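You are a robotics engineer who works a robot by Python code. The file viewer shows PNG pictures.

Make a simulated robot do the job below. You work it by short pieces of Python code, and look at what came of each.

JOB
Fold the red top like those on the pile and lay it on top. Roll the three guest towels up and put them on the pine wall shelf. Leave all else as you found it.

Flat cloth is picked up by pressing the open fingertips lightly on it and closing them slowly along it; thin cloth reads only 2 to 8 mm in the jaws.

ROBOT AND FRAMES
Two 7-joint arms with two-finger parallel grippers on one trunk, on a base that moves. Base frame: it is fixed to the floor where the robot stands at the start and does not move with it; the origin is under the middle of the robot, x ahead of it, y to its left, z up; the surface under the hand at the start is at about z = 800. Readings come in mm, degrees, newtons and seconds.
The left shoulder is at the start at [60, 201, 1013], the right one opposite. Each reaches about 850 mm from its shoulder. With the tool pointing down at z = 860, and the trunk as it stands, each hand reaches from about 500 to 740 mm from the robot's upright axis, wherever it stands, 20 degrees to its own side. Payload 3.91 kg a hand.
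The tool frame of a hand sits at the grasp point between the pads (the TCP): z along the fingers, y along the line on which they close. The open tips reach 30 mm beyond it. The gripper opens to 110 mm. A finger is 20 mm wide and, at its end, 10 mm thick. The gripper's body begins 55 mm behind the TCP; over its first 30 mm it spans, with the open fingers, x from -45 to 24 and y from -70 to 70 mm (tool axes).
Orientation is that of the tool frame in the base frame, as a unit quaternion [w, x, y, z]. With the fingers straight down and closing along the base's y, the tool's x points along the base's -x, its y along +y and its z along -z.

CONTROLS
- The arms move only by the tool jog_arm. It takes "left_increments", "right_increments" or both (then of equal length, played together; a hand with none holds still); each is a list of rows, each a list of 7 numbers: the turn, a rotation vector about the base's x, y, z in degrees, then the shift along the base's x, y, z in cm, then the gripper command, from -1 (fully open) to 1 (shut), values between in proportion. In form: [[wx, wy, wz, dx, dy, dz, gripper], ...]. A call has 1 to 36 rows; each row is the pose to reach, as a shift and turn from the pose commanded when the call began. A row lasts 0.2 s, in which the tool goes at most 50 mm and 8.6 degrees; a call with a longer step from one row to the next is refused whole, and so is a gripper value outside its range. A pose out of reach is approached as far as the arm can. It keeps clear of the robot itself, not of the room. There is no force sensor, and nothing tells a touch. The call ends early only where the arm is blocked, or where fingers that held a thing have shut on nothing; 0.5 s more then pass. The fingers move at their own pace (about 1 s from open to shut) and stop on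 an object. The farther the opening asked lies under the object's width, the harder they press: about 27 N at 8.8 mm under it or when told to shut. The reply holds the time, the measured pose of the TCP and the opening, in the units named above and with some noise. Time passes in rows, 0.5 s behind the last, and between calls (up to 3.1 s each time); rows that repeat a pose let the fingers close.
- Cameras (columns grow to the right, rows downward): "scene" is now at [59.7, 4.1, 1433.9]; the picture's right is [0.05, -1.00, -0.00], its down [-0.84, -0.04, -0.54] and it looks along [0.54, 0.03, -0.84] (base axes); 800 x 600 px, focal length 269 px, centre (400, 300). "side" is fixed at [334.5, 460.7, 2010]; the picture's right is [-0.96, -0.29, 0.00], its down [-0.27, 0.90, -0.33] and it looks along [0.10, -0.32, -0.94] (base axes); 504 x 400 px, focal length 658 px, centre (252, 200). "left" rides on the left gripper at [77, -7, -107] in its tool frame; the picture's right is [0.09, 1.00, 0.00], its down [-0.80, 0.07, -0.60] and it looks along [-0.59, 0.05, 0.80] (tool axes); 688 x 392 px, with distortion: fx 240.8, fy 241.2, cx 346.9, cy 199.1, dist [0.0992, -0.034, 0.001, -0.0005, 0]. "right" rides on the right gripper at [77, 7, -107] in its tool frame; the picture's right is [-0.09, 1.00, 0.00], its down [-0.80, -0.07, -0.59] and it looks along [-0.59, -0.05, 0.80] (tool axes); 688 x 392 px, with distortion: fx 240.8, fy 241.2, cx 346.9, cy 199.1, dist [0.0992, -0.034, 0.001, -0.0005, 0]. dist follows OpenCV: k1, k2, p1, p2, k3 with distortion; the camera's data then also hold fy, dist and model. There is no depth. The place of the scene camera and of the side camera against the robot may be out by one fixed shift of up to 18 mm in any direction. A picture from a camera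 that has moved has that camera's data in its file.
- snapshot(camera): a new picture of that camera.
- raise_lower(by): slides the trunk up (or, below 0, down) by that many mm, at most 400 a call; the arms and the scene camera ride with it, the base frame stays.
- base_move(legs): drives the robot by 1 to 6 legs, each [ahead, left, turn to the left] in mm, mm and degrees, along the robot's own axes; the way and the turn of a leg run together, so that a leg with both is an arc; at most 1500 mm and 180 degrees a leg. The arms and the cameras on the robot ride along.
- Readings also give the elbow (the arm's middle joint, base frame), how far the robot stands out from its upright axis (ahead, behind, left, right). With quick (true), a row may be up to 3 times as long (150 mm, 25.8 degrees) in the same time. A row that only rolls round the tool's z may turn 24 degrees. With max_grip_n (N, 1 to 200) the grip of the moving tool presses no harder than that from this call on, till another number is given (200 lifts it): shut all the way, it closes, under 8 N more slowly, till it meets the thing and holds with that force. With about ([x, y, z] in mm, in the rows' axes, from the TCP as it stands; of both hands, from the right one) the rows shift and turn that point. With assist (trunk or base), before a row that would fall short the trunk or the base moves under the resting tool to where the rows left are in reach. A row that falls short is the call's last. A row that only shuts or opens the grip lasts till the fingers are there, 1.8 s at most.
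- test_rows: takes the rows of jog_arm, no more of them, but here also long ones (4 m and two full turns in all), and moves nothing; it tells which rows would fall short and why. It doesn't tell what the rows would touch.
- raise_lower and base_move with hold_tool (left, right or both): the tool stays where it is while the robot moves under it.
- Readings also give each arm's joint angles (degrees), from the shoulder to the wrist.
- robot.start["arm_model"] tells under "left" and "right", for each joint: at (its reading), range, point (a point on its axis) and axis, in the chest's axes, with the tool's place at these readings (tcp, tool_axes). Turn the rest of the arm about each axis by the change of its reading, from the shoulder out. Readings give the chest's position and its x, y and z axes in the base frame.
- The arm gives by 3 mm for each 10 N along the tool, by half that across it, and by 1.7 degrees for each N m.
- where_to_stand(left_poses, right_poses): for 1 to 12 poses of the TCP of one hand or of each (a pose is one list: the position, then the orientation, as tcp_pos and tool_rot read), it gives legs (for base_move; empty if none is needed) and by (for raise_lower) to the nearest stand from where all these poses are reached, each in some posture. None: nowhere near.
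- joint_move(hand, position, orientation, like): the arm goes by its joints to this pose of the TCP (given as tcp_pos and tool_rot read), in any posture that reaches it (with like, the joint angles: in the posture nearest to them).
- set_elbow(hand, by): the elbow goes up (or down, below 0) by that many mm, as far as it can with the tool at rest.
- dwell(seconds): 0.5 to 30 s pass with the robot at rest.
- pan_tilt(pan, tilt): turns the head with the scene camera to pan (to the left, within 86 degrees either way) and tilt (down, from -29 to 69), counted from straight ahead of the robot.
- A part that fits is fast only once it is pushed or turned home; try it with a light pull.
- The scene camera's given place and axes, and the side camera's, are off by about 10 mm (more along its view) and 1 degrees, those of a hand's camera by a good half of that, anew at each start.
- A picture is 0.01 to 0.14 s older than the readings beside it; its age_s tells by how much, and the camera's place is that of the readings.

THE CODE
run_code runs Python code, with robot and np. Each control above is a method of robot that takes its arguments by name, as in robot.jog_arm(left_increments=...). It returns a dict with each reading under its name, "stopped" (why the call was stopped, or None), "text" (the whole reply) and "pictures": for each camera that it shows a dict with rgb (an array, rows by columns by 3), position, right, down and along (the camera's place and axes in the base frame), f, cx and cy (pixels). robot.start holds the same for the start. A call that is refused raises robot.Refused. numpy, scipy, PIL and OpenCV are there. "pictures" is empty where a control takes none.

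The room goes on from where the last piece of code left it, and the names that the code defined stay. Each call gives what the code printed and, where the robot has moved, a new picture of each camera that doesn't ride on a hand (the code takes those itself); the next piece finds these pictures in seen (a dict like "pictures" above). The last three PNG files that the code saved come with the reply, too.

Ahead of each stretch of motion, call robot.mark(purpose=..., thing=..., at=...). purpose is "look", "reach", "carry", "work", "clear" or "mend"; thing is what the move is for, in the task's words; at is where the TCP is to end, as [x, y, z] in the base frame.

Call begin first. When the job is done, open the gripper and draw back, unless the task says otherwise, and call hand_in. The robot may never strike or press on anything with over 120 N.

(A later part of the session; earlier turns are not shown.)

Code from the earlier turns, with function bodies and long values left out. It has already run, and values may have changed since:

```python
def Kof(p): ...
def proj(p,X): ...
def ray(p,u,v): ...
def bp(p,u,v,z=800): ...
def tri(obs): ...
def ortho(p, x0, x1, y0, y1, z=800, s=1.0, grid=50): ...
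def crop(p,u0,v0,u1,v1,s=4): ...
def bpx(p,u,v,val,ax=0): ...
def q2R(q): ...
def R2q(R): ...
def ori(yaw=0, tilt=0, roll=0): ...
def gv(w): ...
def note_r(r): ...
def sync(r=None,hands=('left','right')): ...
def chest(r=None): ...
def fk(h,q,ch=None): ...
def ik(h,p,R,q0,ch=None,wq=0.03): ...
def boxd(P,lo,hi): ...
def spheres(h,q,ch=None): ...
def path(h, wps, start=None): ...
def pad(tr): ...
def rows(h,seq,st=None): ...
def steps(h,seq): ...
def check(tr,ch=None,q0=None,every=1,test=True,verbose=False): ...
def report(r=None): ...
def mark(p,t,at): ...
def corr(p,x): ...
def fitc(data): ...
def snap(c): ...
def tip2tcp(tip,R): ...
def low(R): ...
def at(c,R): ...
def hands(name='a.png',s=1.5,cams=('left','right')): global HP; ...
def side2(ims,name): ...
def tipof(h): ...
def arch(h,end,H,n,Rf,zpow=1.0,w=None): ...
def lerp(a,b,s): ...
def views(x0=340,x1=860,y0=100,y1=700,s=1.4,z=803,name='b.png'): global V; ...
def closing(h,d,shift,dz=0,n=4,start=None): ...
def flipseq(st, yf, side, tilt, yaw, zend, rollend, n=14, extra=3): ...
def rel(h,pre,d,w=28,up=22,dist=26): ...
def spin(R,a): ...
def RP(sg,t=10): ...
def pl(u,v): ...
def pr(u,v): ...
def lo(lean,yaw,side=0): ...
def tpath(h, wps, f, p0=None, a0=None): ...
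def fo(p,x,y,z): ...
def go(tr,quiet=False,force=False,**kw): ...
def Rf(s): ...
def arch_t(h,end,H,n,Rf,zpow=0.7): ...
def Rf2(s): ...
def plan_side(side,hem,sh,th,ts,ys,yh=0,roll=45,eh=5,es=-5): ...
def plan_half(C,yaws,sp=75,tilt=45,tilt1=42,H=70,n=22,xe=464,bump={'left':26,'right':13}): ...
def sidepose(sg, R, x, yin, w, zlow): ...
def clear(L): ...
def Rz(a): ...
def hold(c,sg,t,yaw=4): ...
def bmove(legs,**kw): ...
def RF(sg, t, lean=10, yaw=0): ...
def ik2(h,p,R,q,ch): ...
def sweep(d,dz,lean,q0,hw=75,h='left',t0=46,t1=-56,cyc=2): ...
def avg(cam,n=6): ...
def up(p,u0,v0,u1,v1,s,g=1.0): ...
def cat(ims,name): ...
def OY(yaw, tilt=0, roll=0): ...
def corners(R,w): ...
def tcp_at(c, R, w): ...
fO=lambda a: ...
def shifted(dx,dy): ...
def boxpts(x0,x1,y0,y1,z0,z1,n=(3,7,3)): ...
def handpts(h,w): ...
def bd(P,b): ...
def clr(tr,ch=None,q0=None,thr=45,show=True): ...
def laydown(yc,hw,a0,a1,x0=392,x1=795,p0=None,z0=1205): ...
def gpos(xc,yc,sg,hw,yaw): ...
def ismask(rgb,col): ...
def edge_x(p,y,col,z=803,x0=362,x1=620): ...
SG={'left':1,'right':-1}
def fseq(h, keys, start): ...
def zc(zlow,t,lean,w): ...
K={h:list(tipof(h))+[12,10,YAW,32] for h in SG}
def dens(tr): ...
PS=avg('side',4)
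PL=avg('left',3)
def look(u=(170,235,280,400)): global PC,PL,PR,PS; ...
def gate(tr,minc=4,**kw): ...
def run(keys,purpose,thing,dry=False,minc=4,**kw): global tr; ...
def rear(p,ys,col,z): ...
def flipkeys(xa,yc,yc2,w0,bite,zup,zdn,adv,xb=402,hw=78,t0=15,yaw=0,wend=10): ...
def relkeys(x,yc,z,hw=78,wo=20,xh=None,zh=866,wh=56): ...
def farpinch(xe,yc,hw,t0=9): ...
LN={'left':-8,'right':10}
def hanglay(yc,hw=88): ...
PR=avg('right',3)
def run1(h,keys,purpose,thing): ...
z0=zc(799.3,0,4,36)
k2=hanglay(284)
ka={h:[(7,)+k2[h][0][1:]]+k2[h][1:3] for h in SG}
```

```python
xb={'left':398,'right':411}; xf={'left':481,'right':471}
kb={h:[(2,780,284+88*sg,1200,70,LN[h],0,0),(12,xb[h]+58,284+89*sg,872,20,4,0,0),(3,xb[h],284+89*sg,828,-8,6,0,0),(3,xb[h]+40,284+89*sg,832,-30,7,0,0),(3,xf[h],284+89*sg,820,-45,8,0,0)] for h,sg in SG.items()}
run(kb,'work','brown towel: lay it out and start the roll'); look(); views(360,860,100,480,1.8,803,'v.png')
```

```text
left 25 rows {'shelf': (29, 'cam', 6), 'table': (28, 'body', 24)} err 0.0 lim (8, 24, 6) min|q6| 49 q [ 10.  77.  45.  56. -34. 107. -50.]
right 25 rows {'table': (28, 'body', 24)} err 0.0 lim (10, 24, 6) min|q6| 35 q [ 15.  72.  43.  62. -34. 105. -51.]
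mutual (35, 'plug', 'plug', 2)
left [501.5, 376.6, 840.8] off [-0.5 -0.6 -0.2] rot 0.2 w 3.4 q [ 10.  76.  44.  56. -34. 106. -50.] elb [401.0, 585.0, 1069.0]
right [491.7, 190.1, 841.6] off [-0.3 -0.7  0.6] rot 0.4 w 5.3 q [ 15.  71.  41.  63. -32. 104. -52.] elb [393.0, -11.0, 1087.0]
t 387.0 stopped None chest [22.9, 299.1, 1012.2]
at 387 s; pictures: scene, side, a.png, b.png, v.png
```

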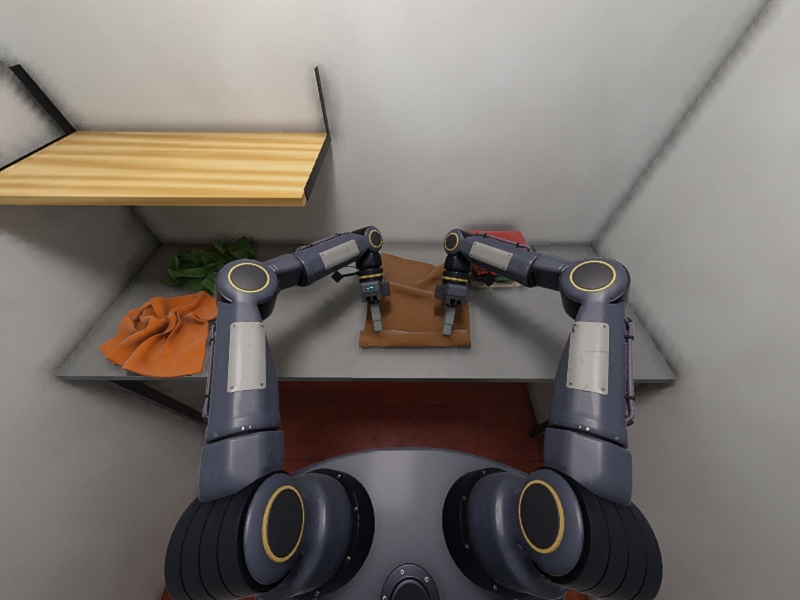

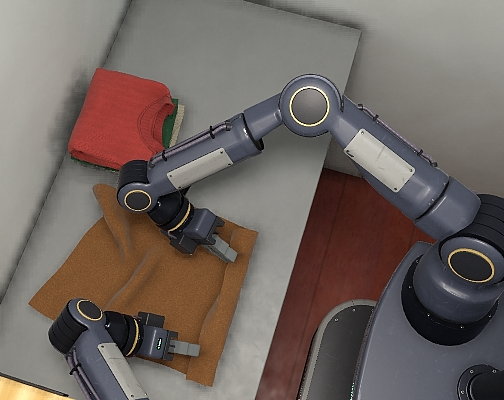

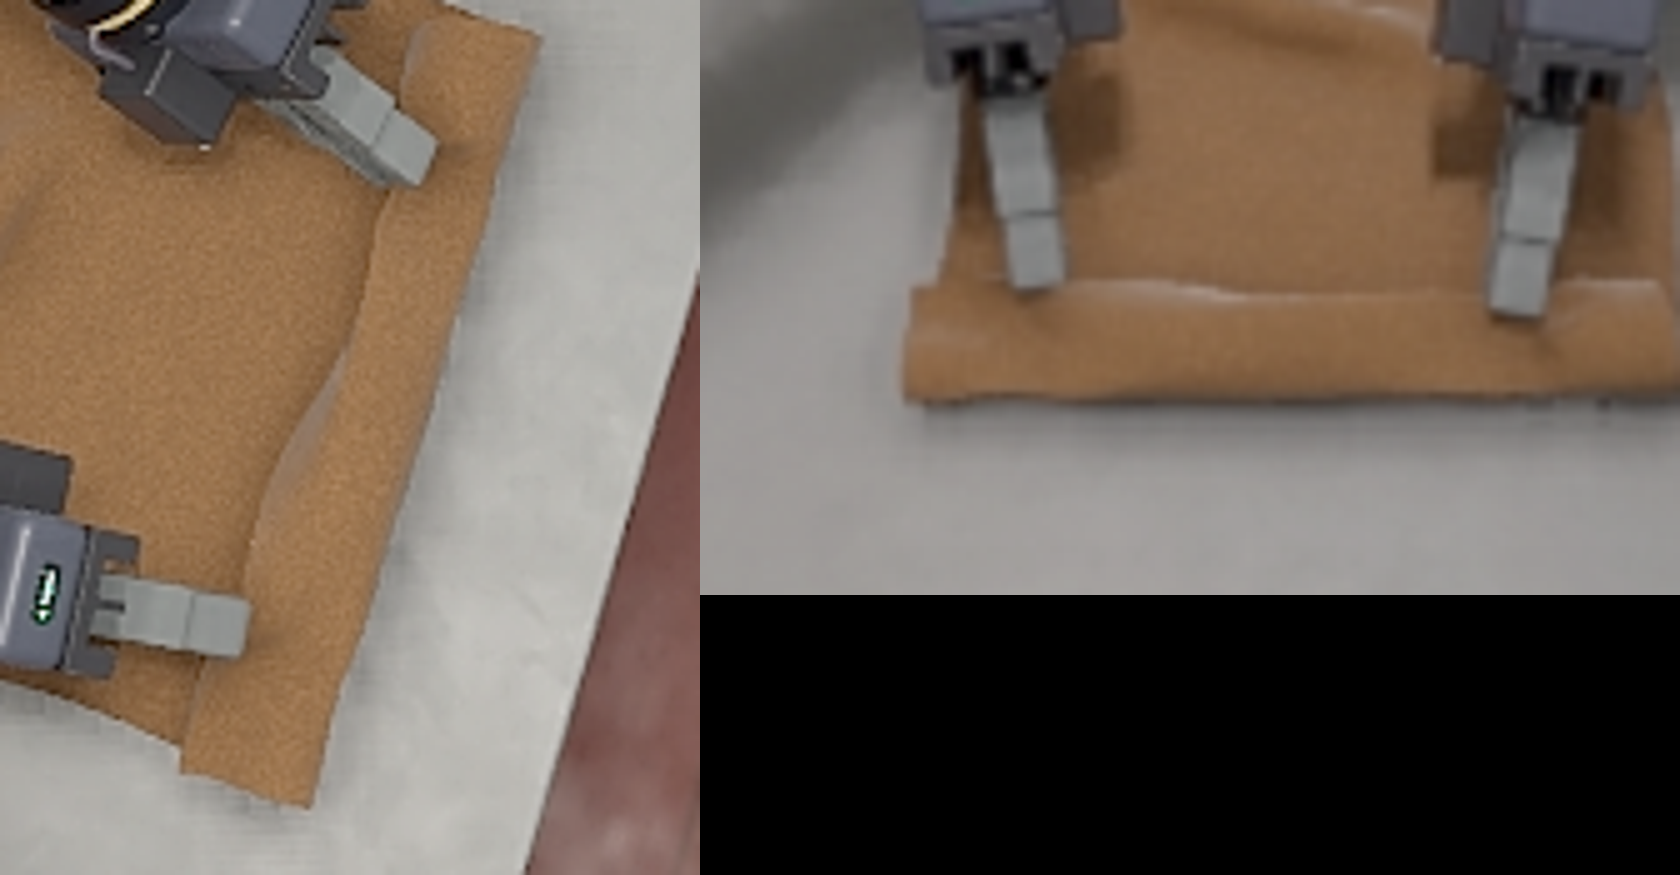

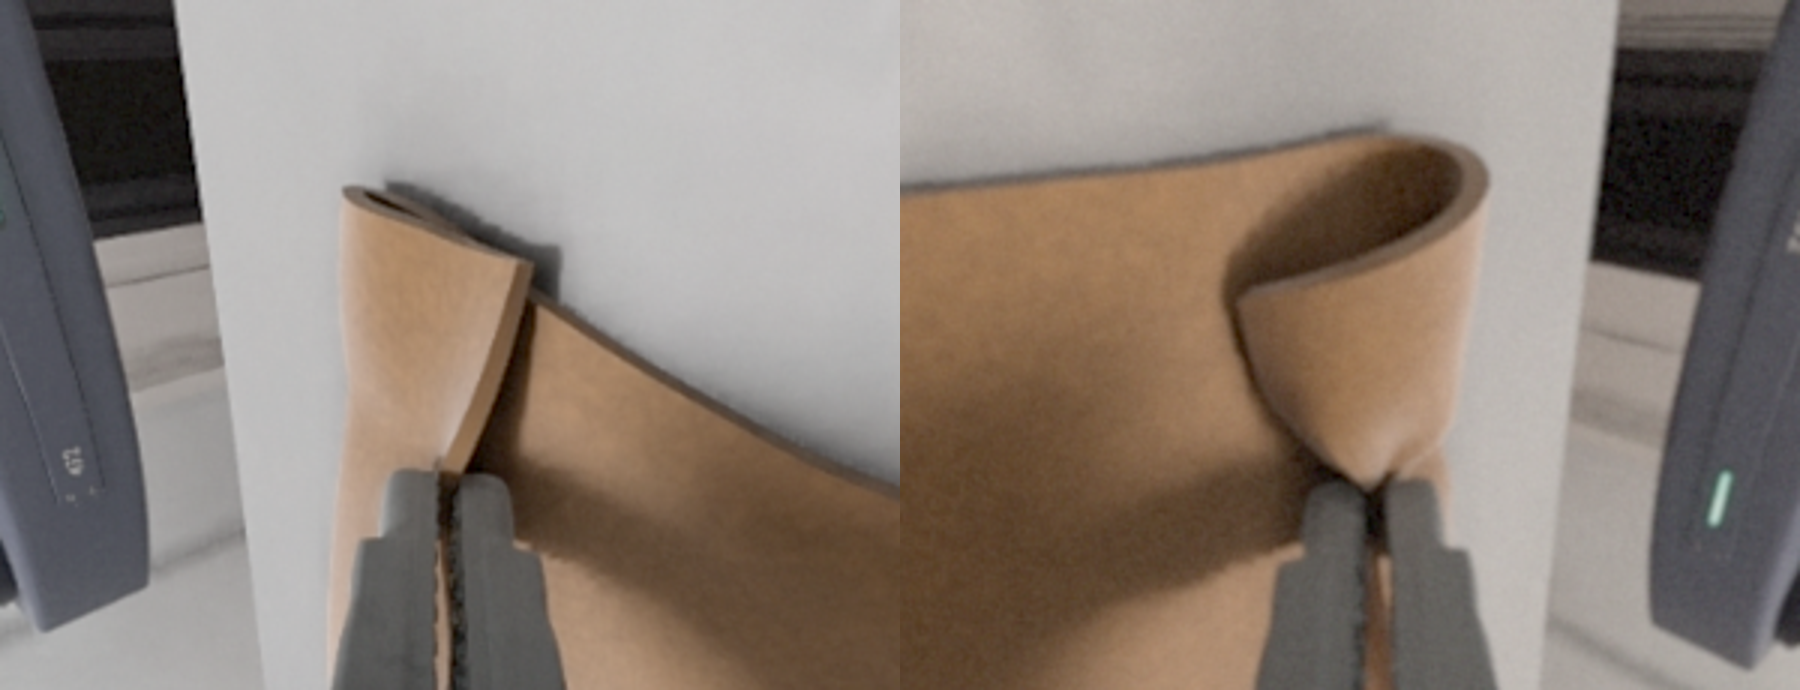

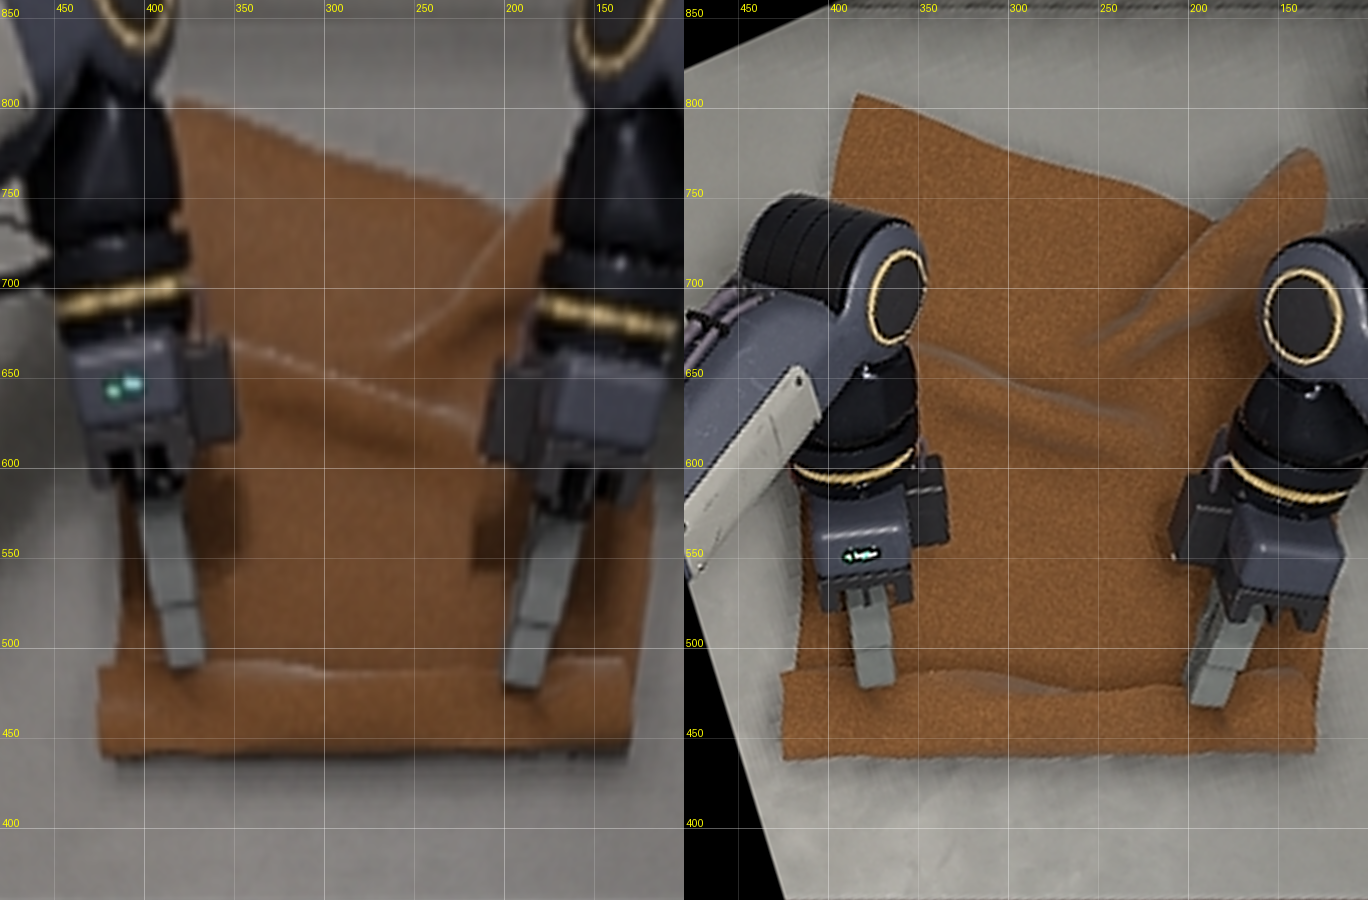

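```python
def relkeys(dx,wo=24,xh=450,zh=862,wh=44,dz=-1,yc=None):
    k={}
    for h,sg in SG.items():
        x,y,z,t,ln,yw,w=K[h]; x+=dx[h] if isinstance(dx,dict) else dx; z+=dz; a=np.radians(-t)
        ax=np.array([np.sin(a),np.cos(a)]); A=np.array([-np.cos(a),np.sin(a)])   # back along the tool, toward the upper finger
        p1=np.array([x,z])+A*4+ax*1; p2=p1+A*2+ax*4; p3=p2+ax*26
        yh=y if yc is None else yc+88*sg
        k[h]=([(1,x,y,z,t,ln,yw,0)] if (dx!=0) else [])+[(2,p1[0],y,p1[1],t,ln,yw,wo-4),(1,p2[0],y,p2[1],t,ln,yw,wo),(2,p3[0],y,p3[1],t+10,ln,yw,wo+4),(3,p3[0]-8,yh,max(zh,p3[1]+12),-12,ln,yw,wh-6),(4,xh,yh,zh,15,14,yw,wh)]
    return k
k=relkeys({'left':11,'right':8},xh=455,zh=856)
run(k,'work','brown towel: roll'); look()
print(rear(PL,(410,390,373,350),'brown',812),rear(PR,(215,195,175,150),'brown',812))
```

```text
left 13 rows {'shelf': (7, 'fore', 6), 'table': (27, 'body', 0)} err 0.0 lim (6, 3, 6) min|q6| 41 q [ 23.  39.  49. 119. -67.  41. -23.]
right 13 rows {'table': (27, 'body', 0)} err 0.0 lim (9, 3, 6) min|q6| 37 q [ 28.  34.  47. 121. -62.  37. -31.]
mutual (70, 'plug', 'plug', 8)
left [447.9, 380.1, 883.4] off [ 0.4 -0.2 -0.7] rot 0.4 w 44.5 q [ 21.  38.  47. 119. -66.  40. -24.] elb [269.0, 665.0, 1238.0]
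right [447.3, 187.4, 883.7] off [-0.2 -0.3 -0.4] rot 0.2 w 44.1 q [ 28.  34.  48. 121. -62.  38. -30.] elb [249.0, -80.0, 1246.0]
t 390.1 stopped None chest [21.7, 299.1, 1012.0]
[np.float64(435.5), np.float64(435.0), np.float64(433.5), np.float64(438.5)] [np.float64(427.0), np.float64(428.5), np.float64(426.5), np.float64(423.0)]
at 390 s; pictures: scene, side, a.png, b.png
```

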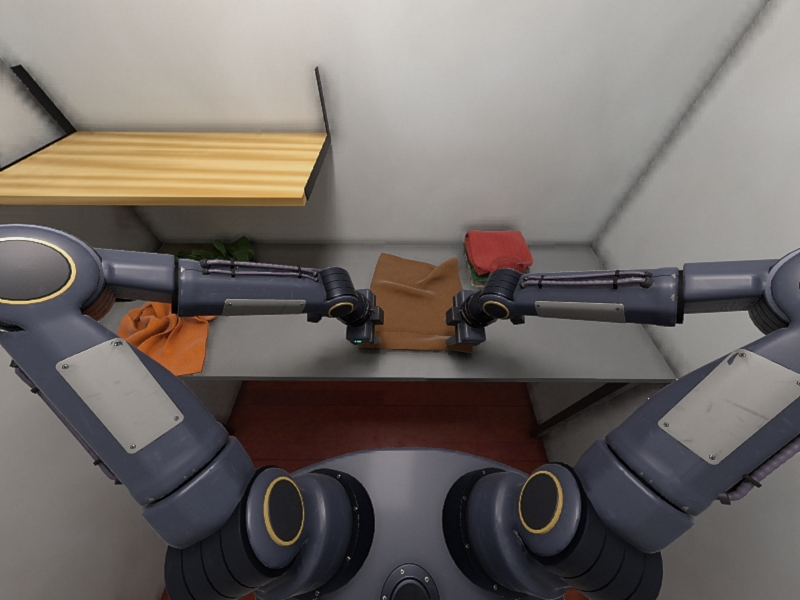

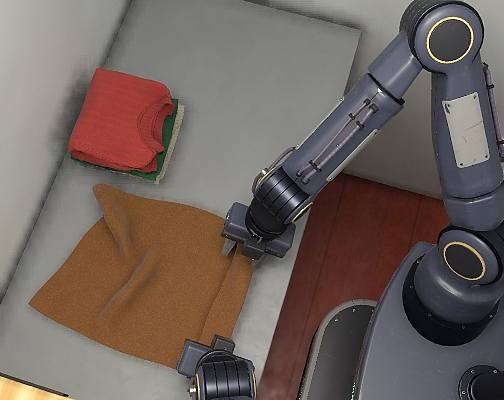

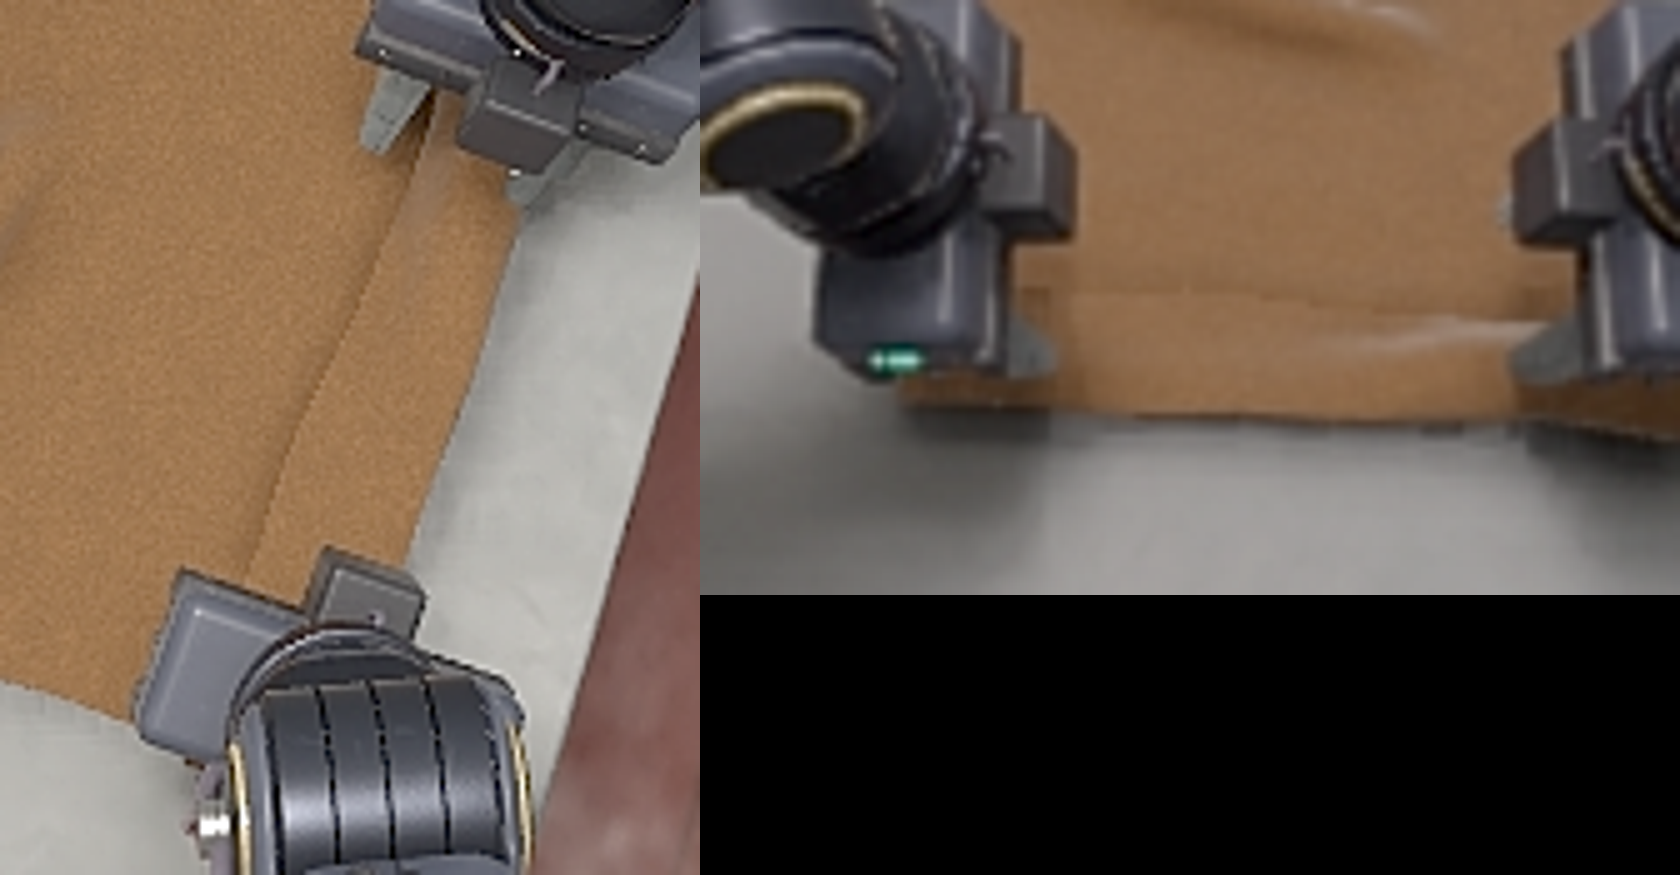

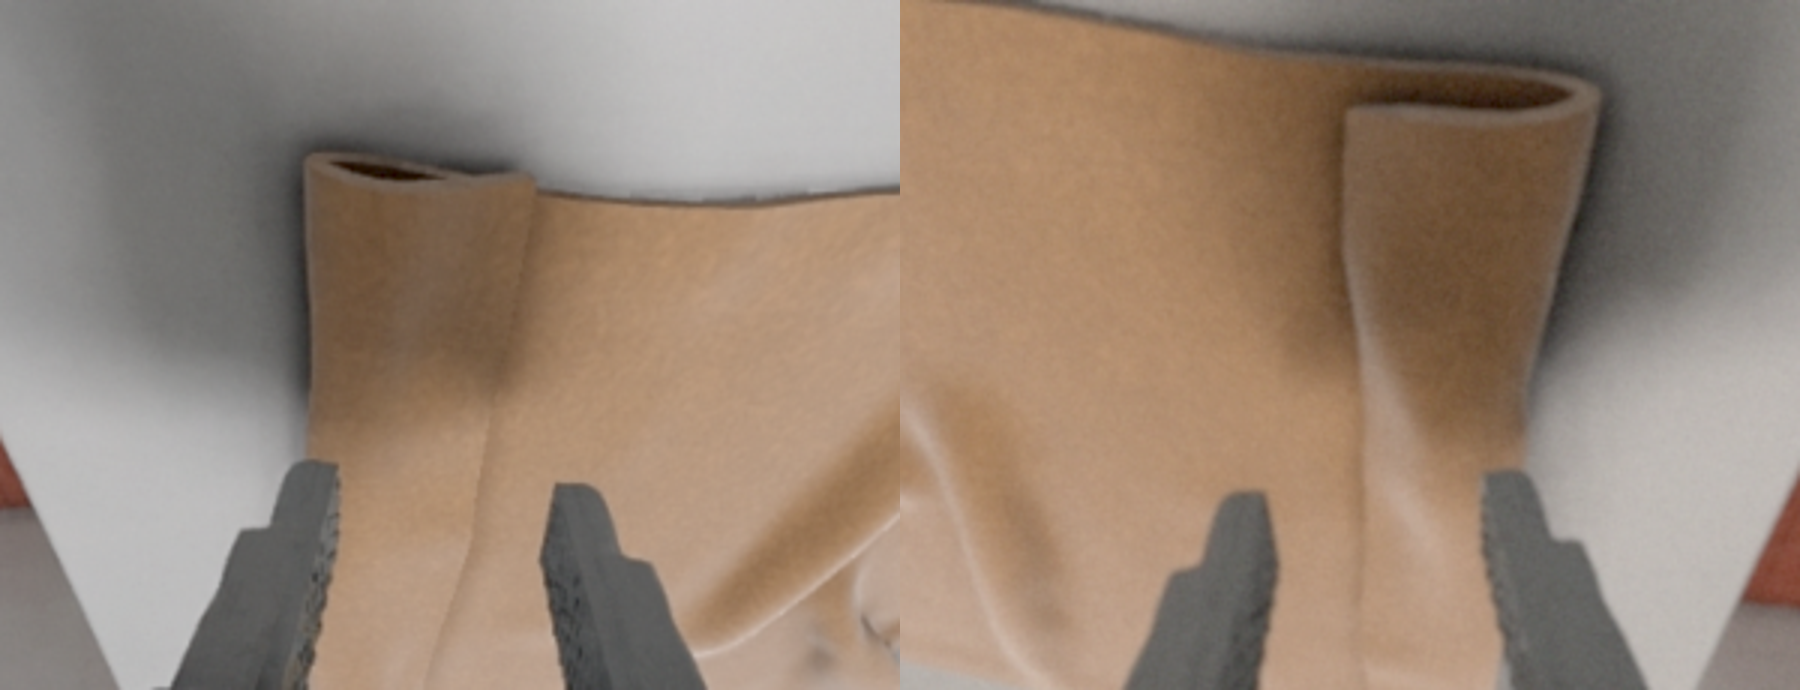

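```python
def flipkeys(xa,yc,yc2,w0,bite,zup,zdn,adv,back,xb={'left':404,'right':400},hw=88,t0=12,yaw=-2,wend=10,zcl=810):
    k={}
    for h,sg in SG.items():
        x=xa[h]-3+w0/2; y=yc+hw*sg; y2=yc2+hw*sg; z0=zc(799.8,t0,5,w0); X0=xb[h]
        k[h]=[(2,x,y,z0+16,t0,6,yaw,w0),(2,x,y,z0,t0,5,yaw,w0),(4,x+bite*.85,y,zcl-1,-6,5,yaw,max(13,wend+4)),(1,x+bite,y,zcl,-8,5,yaw,0),(1,x+bite,y,zcl,-8,5,yaw,0),
              (3,X0,y2,zup,-16,6,yaw,0),(5,X0+adv,y2,zdn+2,-50,8,yaw,0),(1,X0+adv-back,y2,zdn,-50,8,yaw,0)]
    return k
k=flipkeys({'left':434,'right':428},279,279,30,10,838,822,48,6,wend=5,zcl=808)
run(k,'work','brown towel: roll'); look()
```

```text
left 21 rows {'table': (20, 'body', 20)} err 0.0 lim (7, 19, 6) min|q6| 44 q [ 10.  76.  44.  61. -31. 107. -48.]
right 21 rows {'table': (20, 'body', 20)} err 0.0 lim (10, 19, 6) min|q6| 41 q [ 18.  71.  43.  67. -30. 104. -49.]
mutual (54, 'plug', 'plug', 9)
left [468.9, 370.2, 840.8] off [ 0.  -0.2 -0.3] rot 0.2 w 4.9 q [ 10.  75.  42.  62. -30. 106. -48.] elb [399.0, 587.0, 1072.0]
right [464.6, 185.2, 841.0] off [ 0.  -0.8 -0.1] rot 0.2 w 5.3 q [ 17.  70.  40.  68. -28. 103. -50.] elb [387.0, -25.0, 1089.0]
t 395.0 stopped None chest [22.9, 299.0, 1011.6]
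at 395 s; pictures: scene, side, a.png, b.png
```

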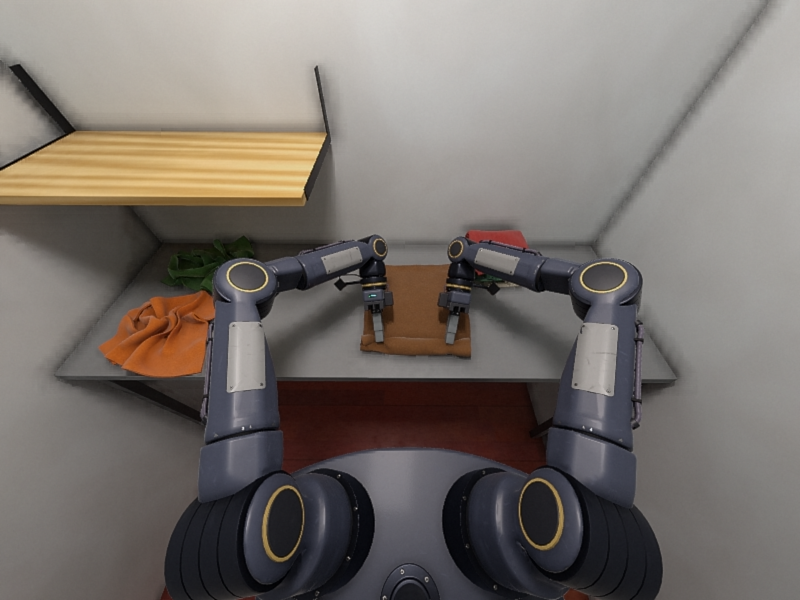

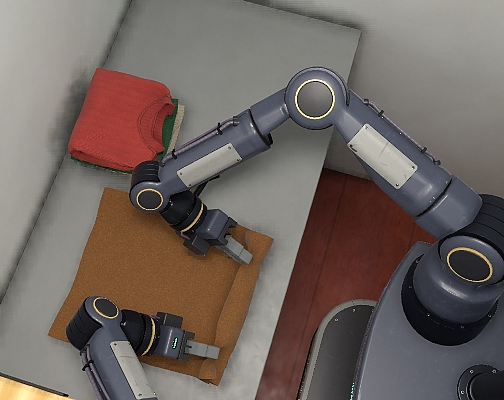

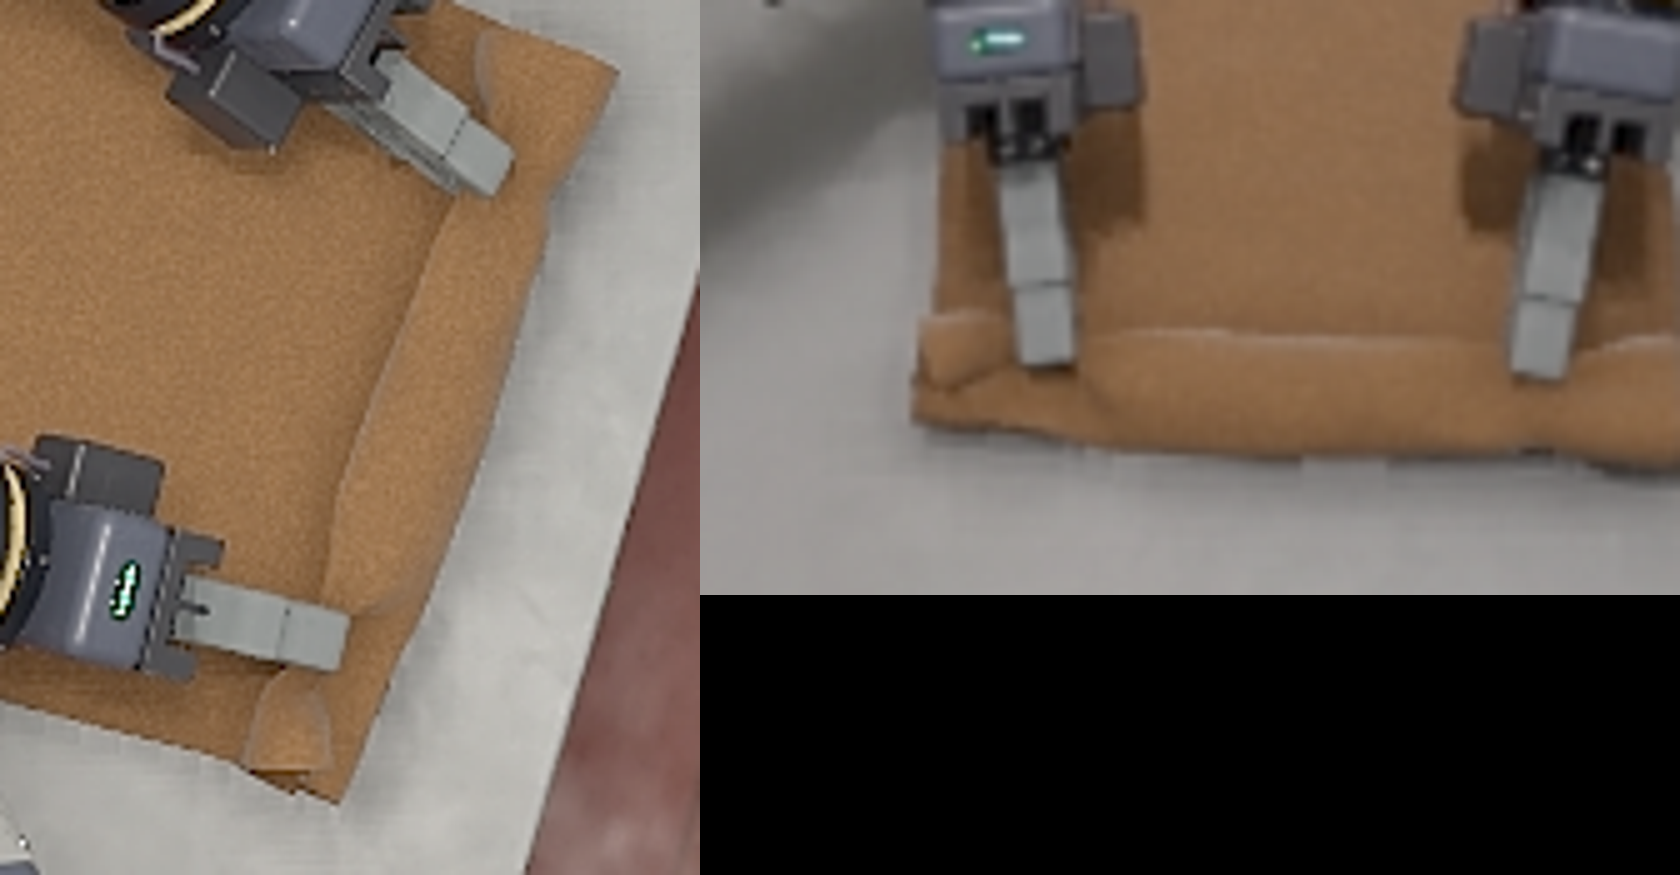

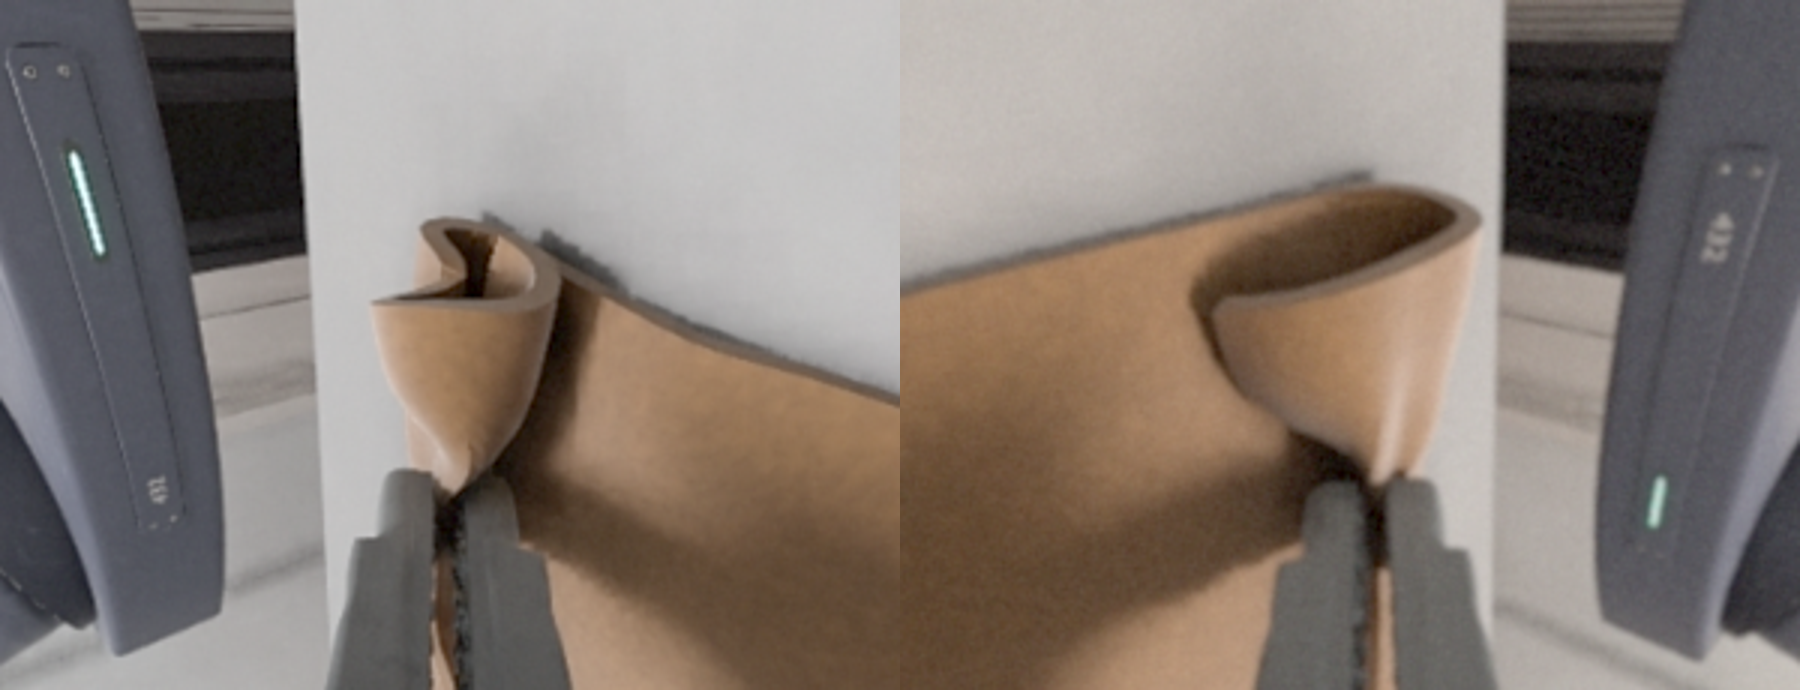

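```python
k=relkeys(0,xh=432,zh=860,wh=46,dz=0)
run(k,'work','brown towel: roll'); look()
print(rear(PL,(410,385,367,350),'brown',814),rear(PR,(210,191,170,145),'brown',814))
def prof(name='c.png',zl=None):
    V1=ortho(PS,380,540,100,440,820,3,20); side2([V1],name)
```

```text
left 14 rows {'shelf': (21, 'fore', 5), 'table': (22, 'body', 0)} err 0.0 lim (8, 2, 6) min|q6| 39 q [ 21.  35.  49. 123. -65.  39. -23.]
right 14 rows {'table': (22, 'body', 0)} err 0.0 lim (11, 2, 6) min|q6| 34 q [ 27.  29.  46. 126. -61.  34. -28.]
mutual (67, 'plug', 'plug', 9)
left [425.0, 374.0, 887.9] off [ 0.3 -0.5 -0.2] rot 0.2 w 47.1 q [ 21.  35.  48. 123. -66.  38. -23.] elb [258.0, 663.0, 1248.0]
right [424.1, 183.6, 888.1] off [-0.1 -0.4 -0. ] rot 0.1 w 44.8 q [ 28.  29.  47. 126. -61.  35. -28.] elb [228.0, -75.0, 1263.0]
t 398.4 stopped None chest [22.0, 299.1, 1012.3]
[np.float64(418.0), np.float64(417.5), np.float64(416.5), np.float64(418.0)] [np.float64(410.5), np.float64(413.5), np.float64(409.0), np.float64(403.0)]
at 398 s; pictures: scene, side, a.png, b.png
```

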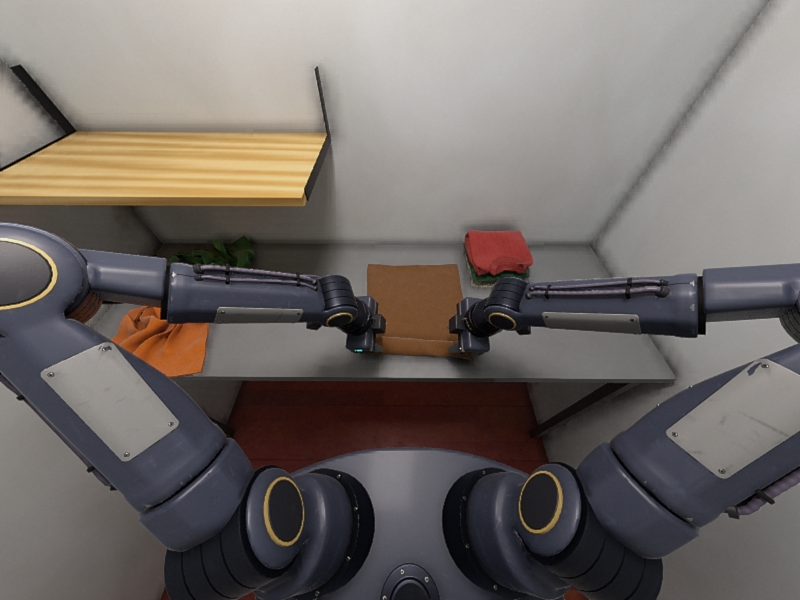

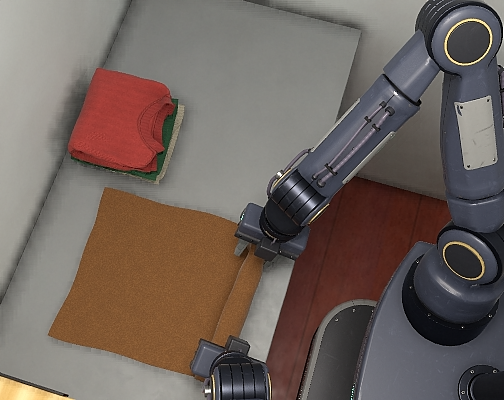

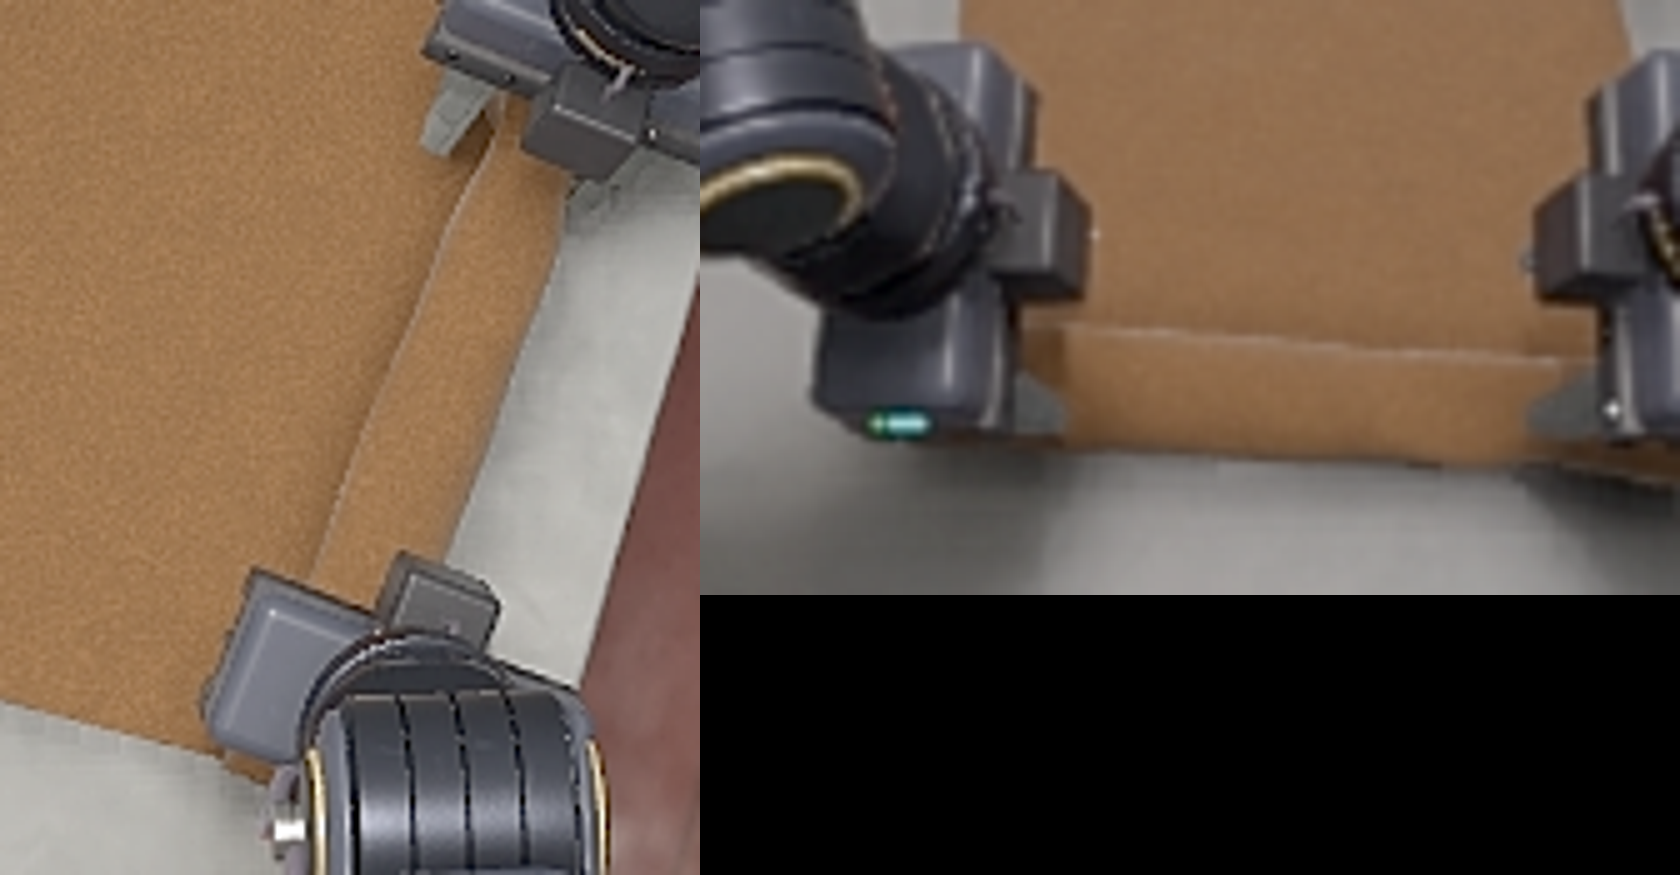

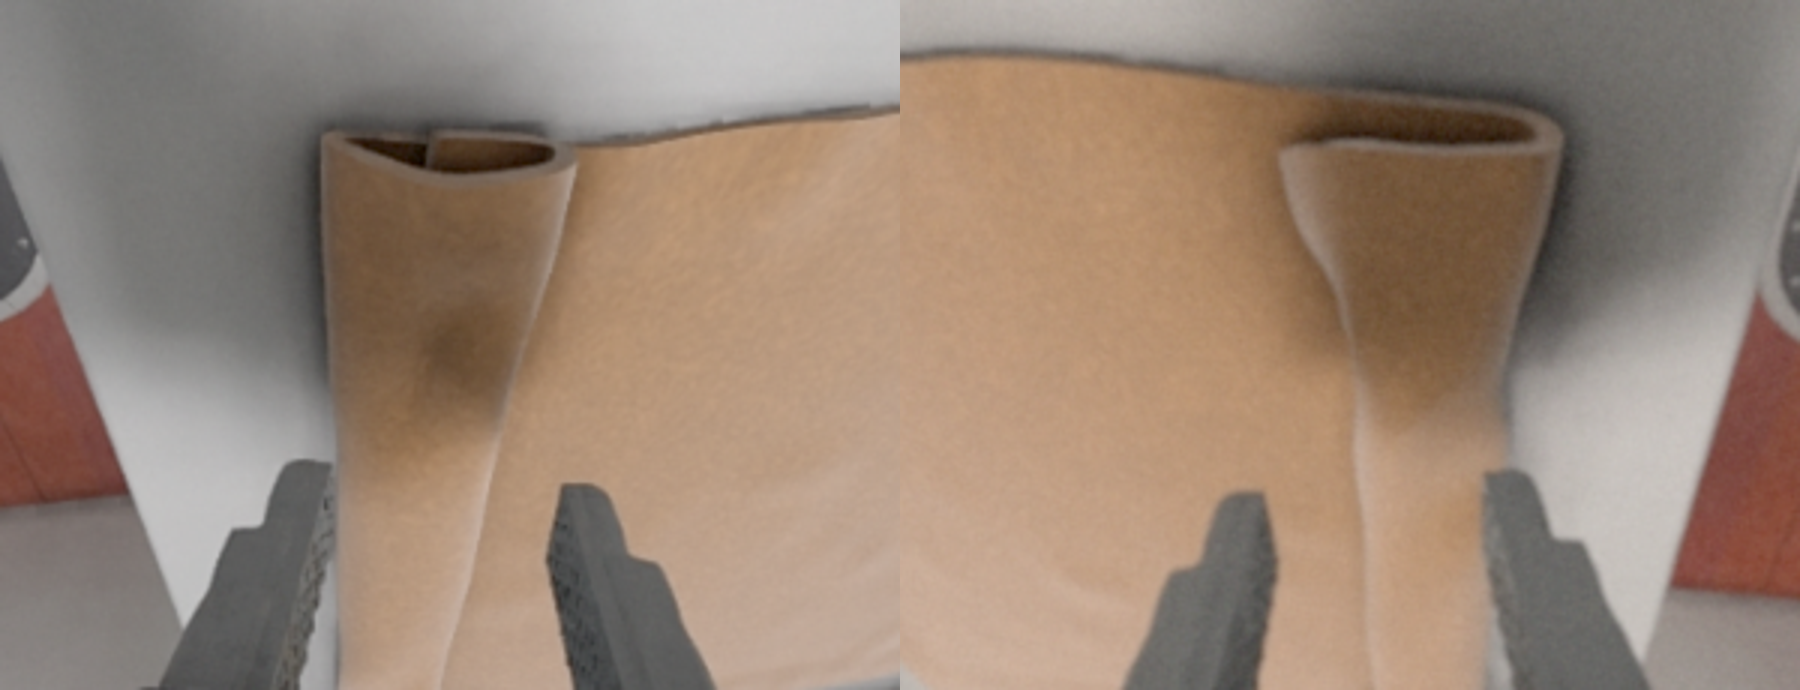

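```python
k=flipkeys({'left':417,'right':411},275,277,34,11,840,824,50,7,wend=8,hw=92,xb={'left':402,'right':398})
run(k,'work','brown towel: roll'); look()
```

```text
left 21 rows {'table': (22, 'body', 20)} err 0.0 lim (7, 19, 6) min|q6| 43 q [ 11.  76.  44.  62. -31. 106. -48.]
right 21 rows {'table': (22, 'body', 20)} err 0.0 lim (10, 19, 6) min|q6| 39 q [ 18.  70.  42.  68. -29. 104. -49.]
mutual (62, 'plug', 'plug', 9)
left [467.9, 371.9, 842.9] off [ 0.  -0.5 -0.2] rot 0.3 w 4.2 q [ 10.  74.  41.  63. -29. 105. -49.] elb [398.0, 586.0, 1079.0]
right [463.1, 179.5, 842.9] off [-0.5 -0.5 -0.2] rot 0.2 w 7.2 q [ 17.  69.  39.  69. -27. 103. -51.] elb [385.0, -27.0, 1094.0]
t 403.0 stopped None chest [22.7, 299.0, 1011.9]
at 403 s; pictures: scene, side, a.png, b.png
```

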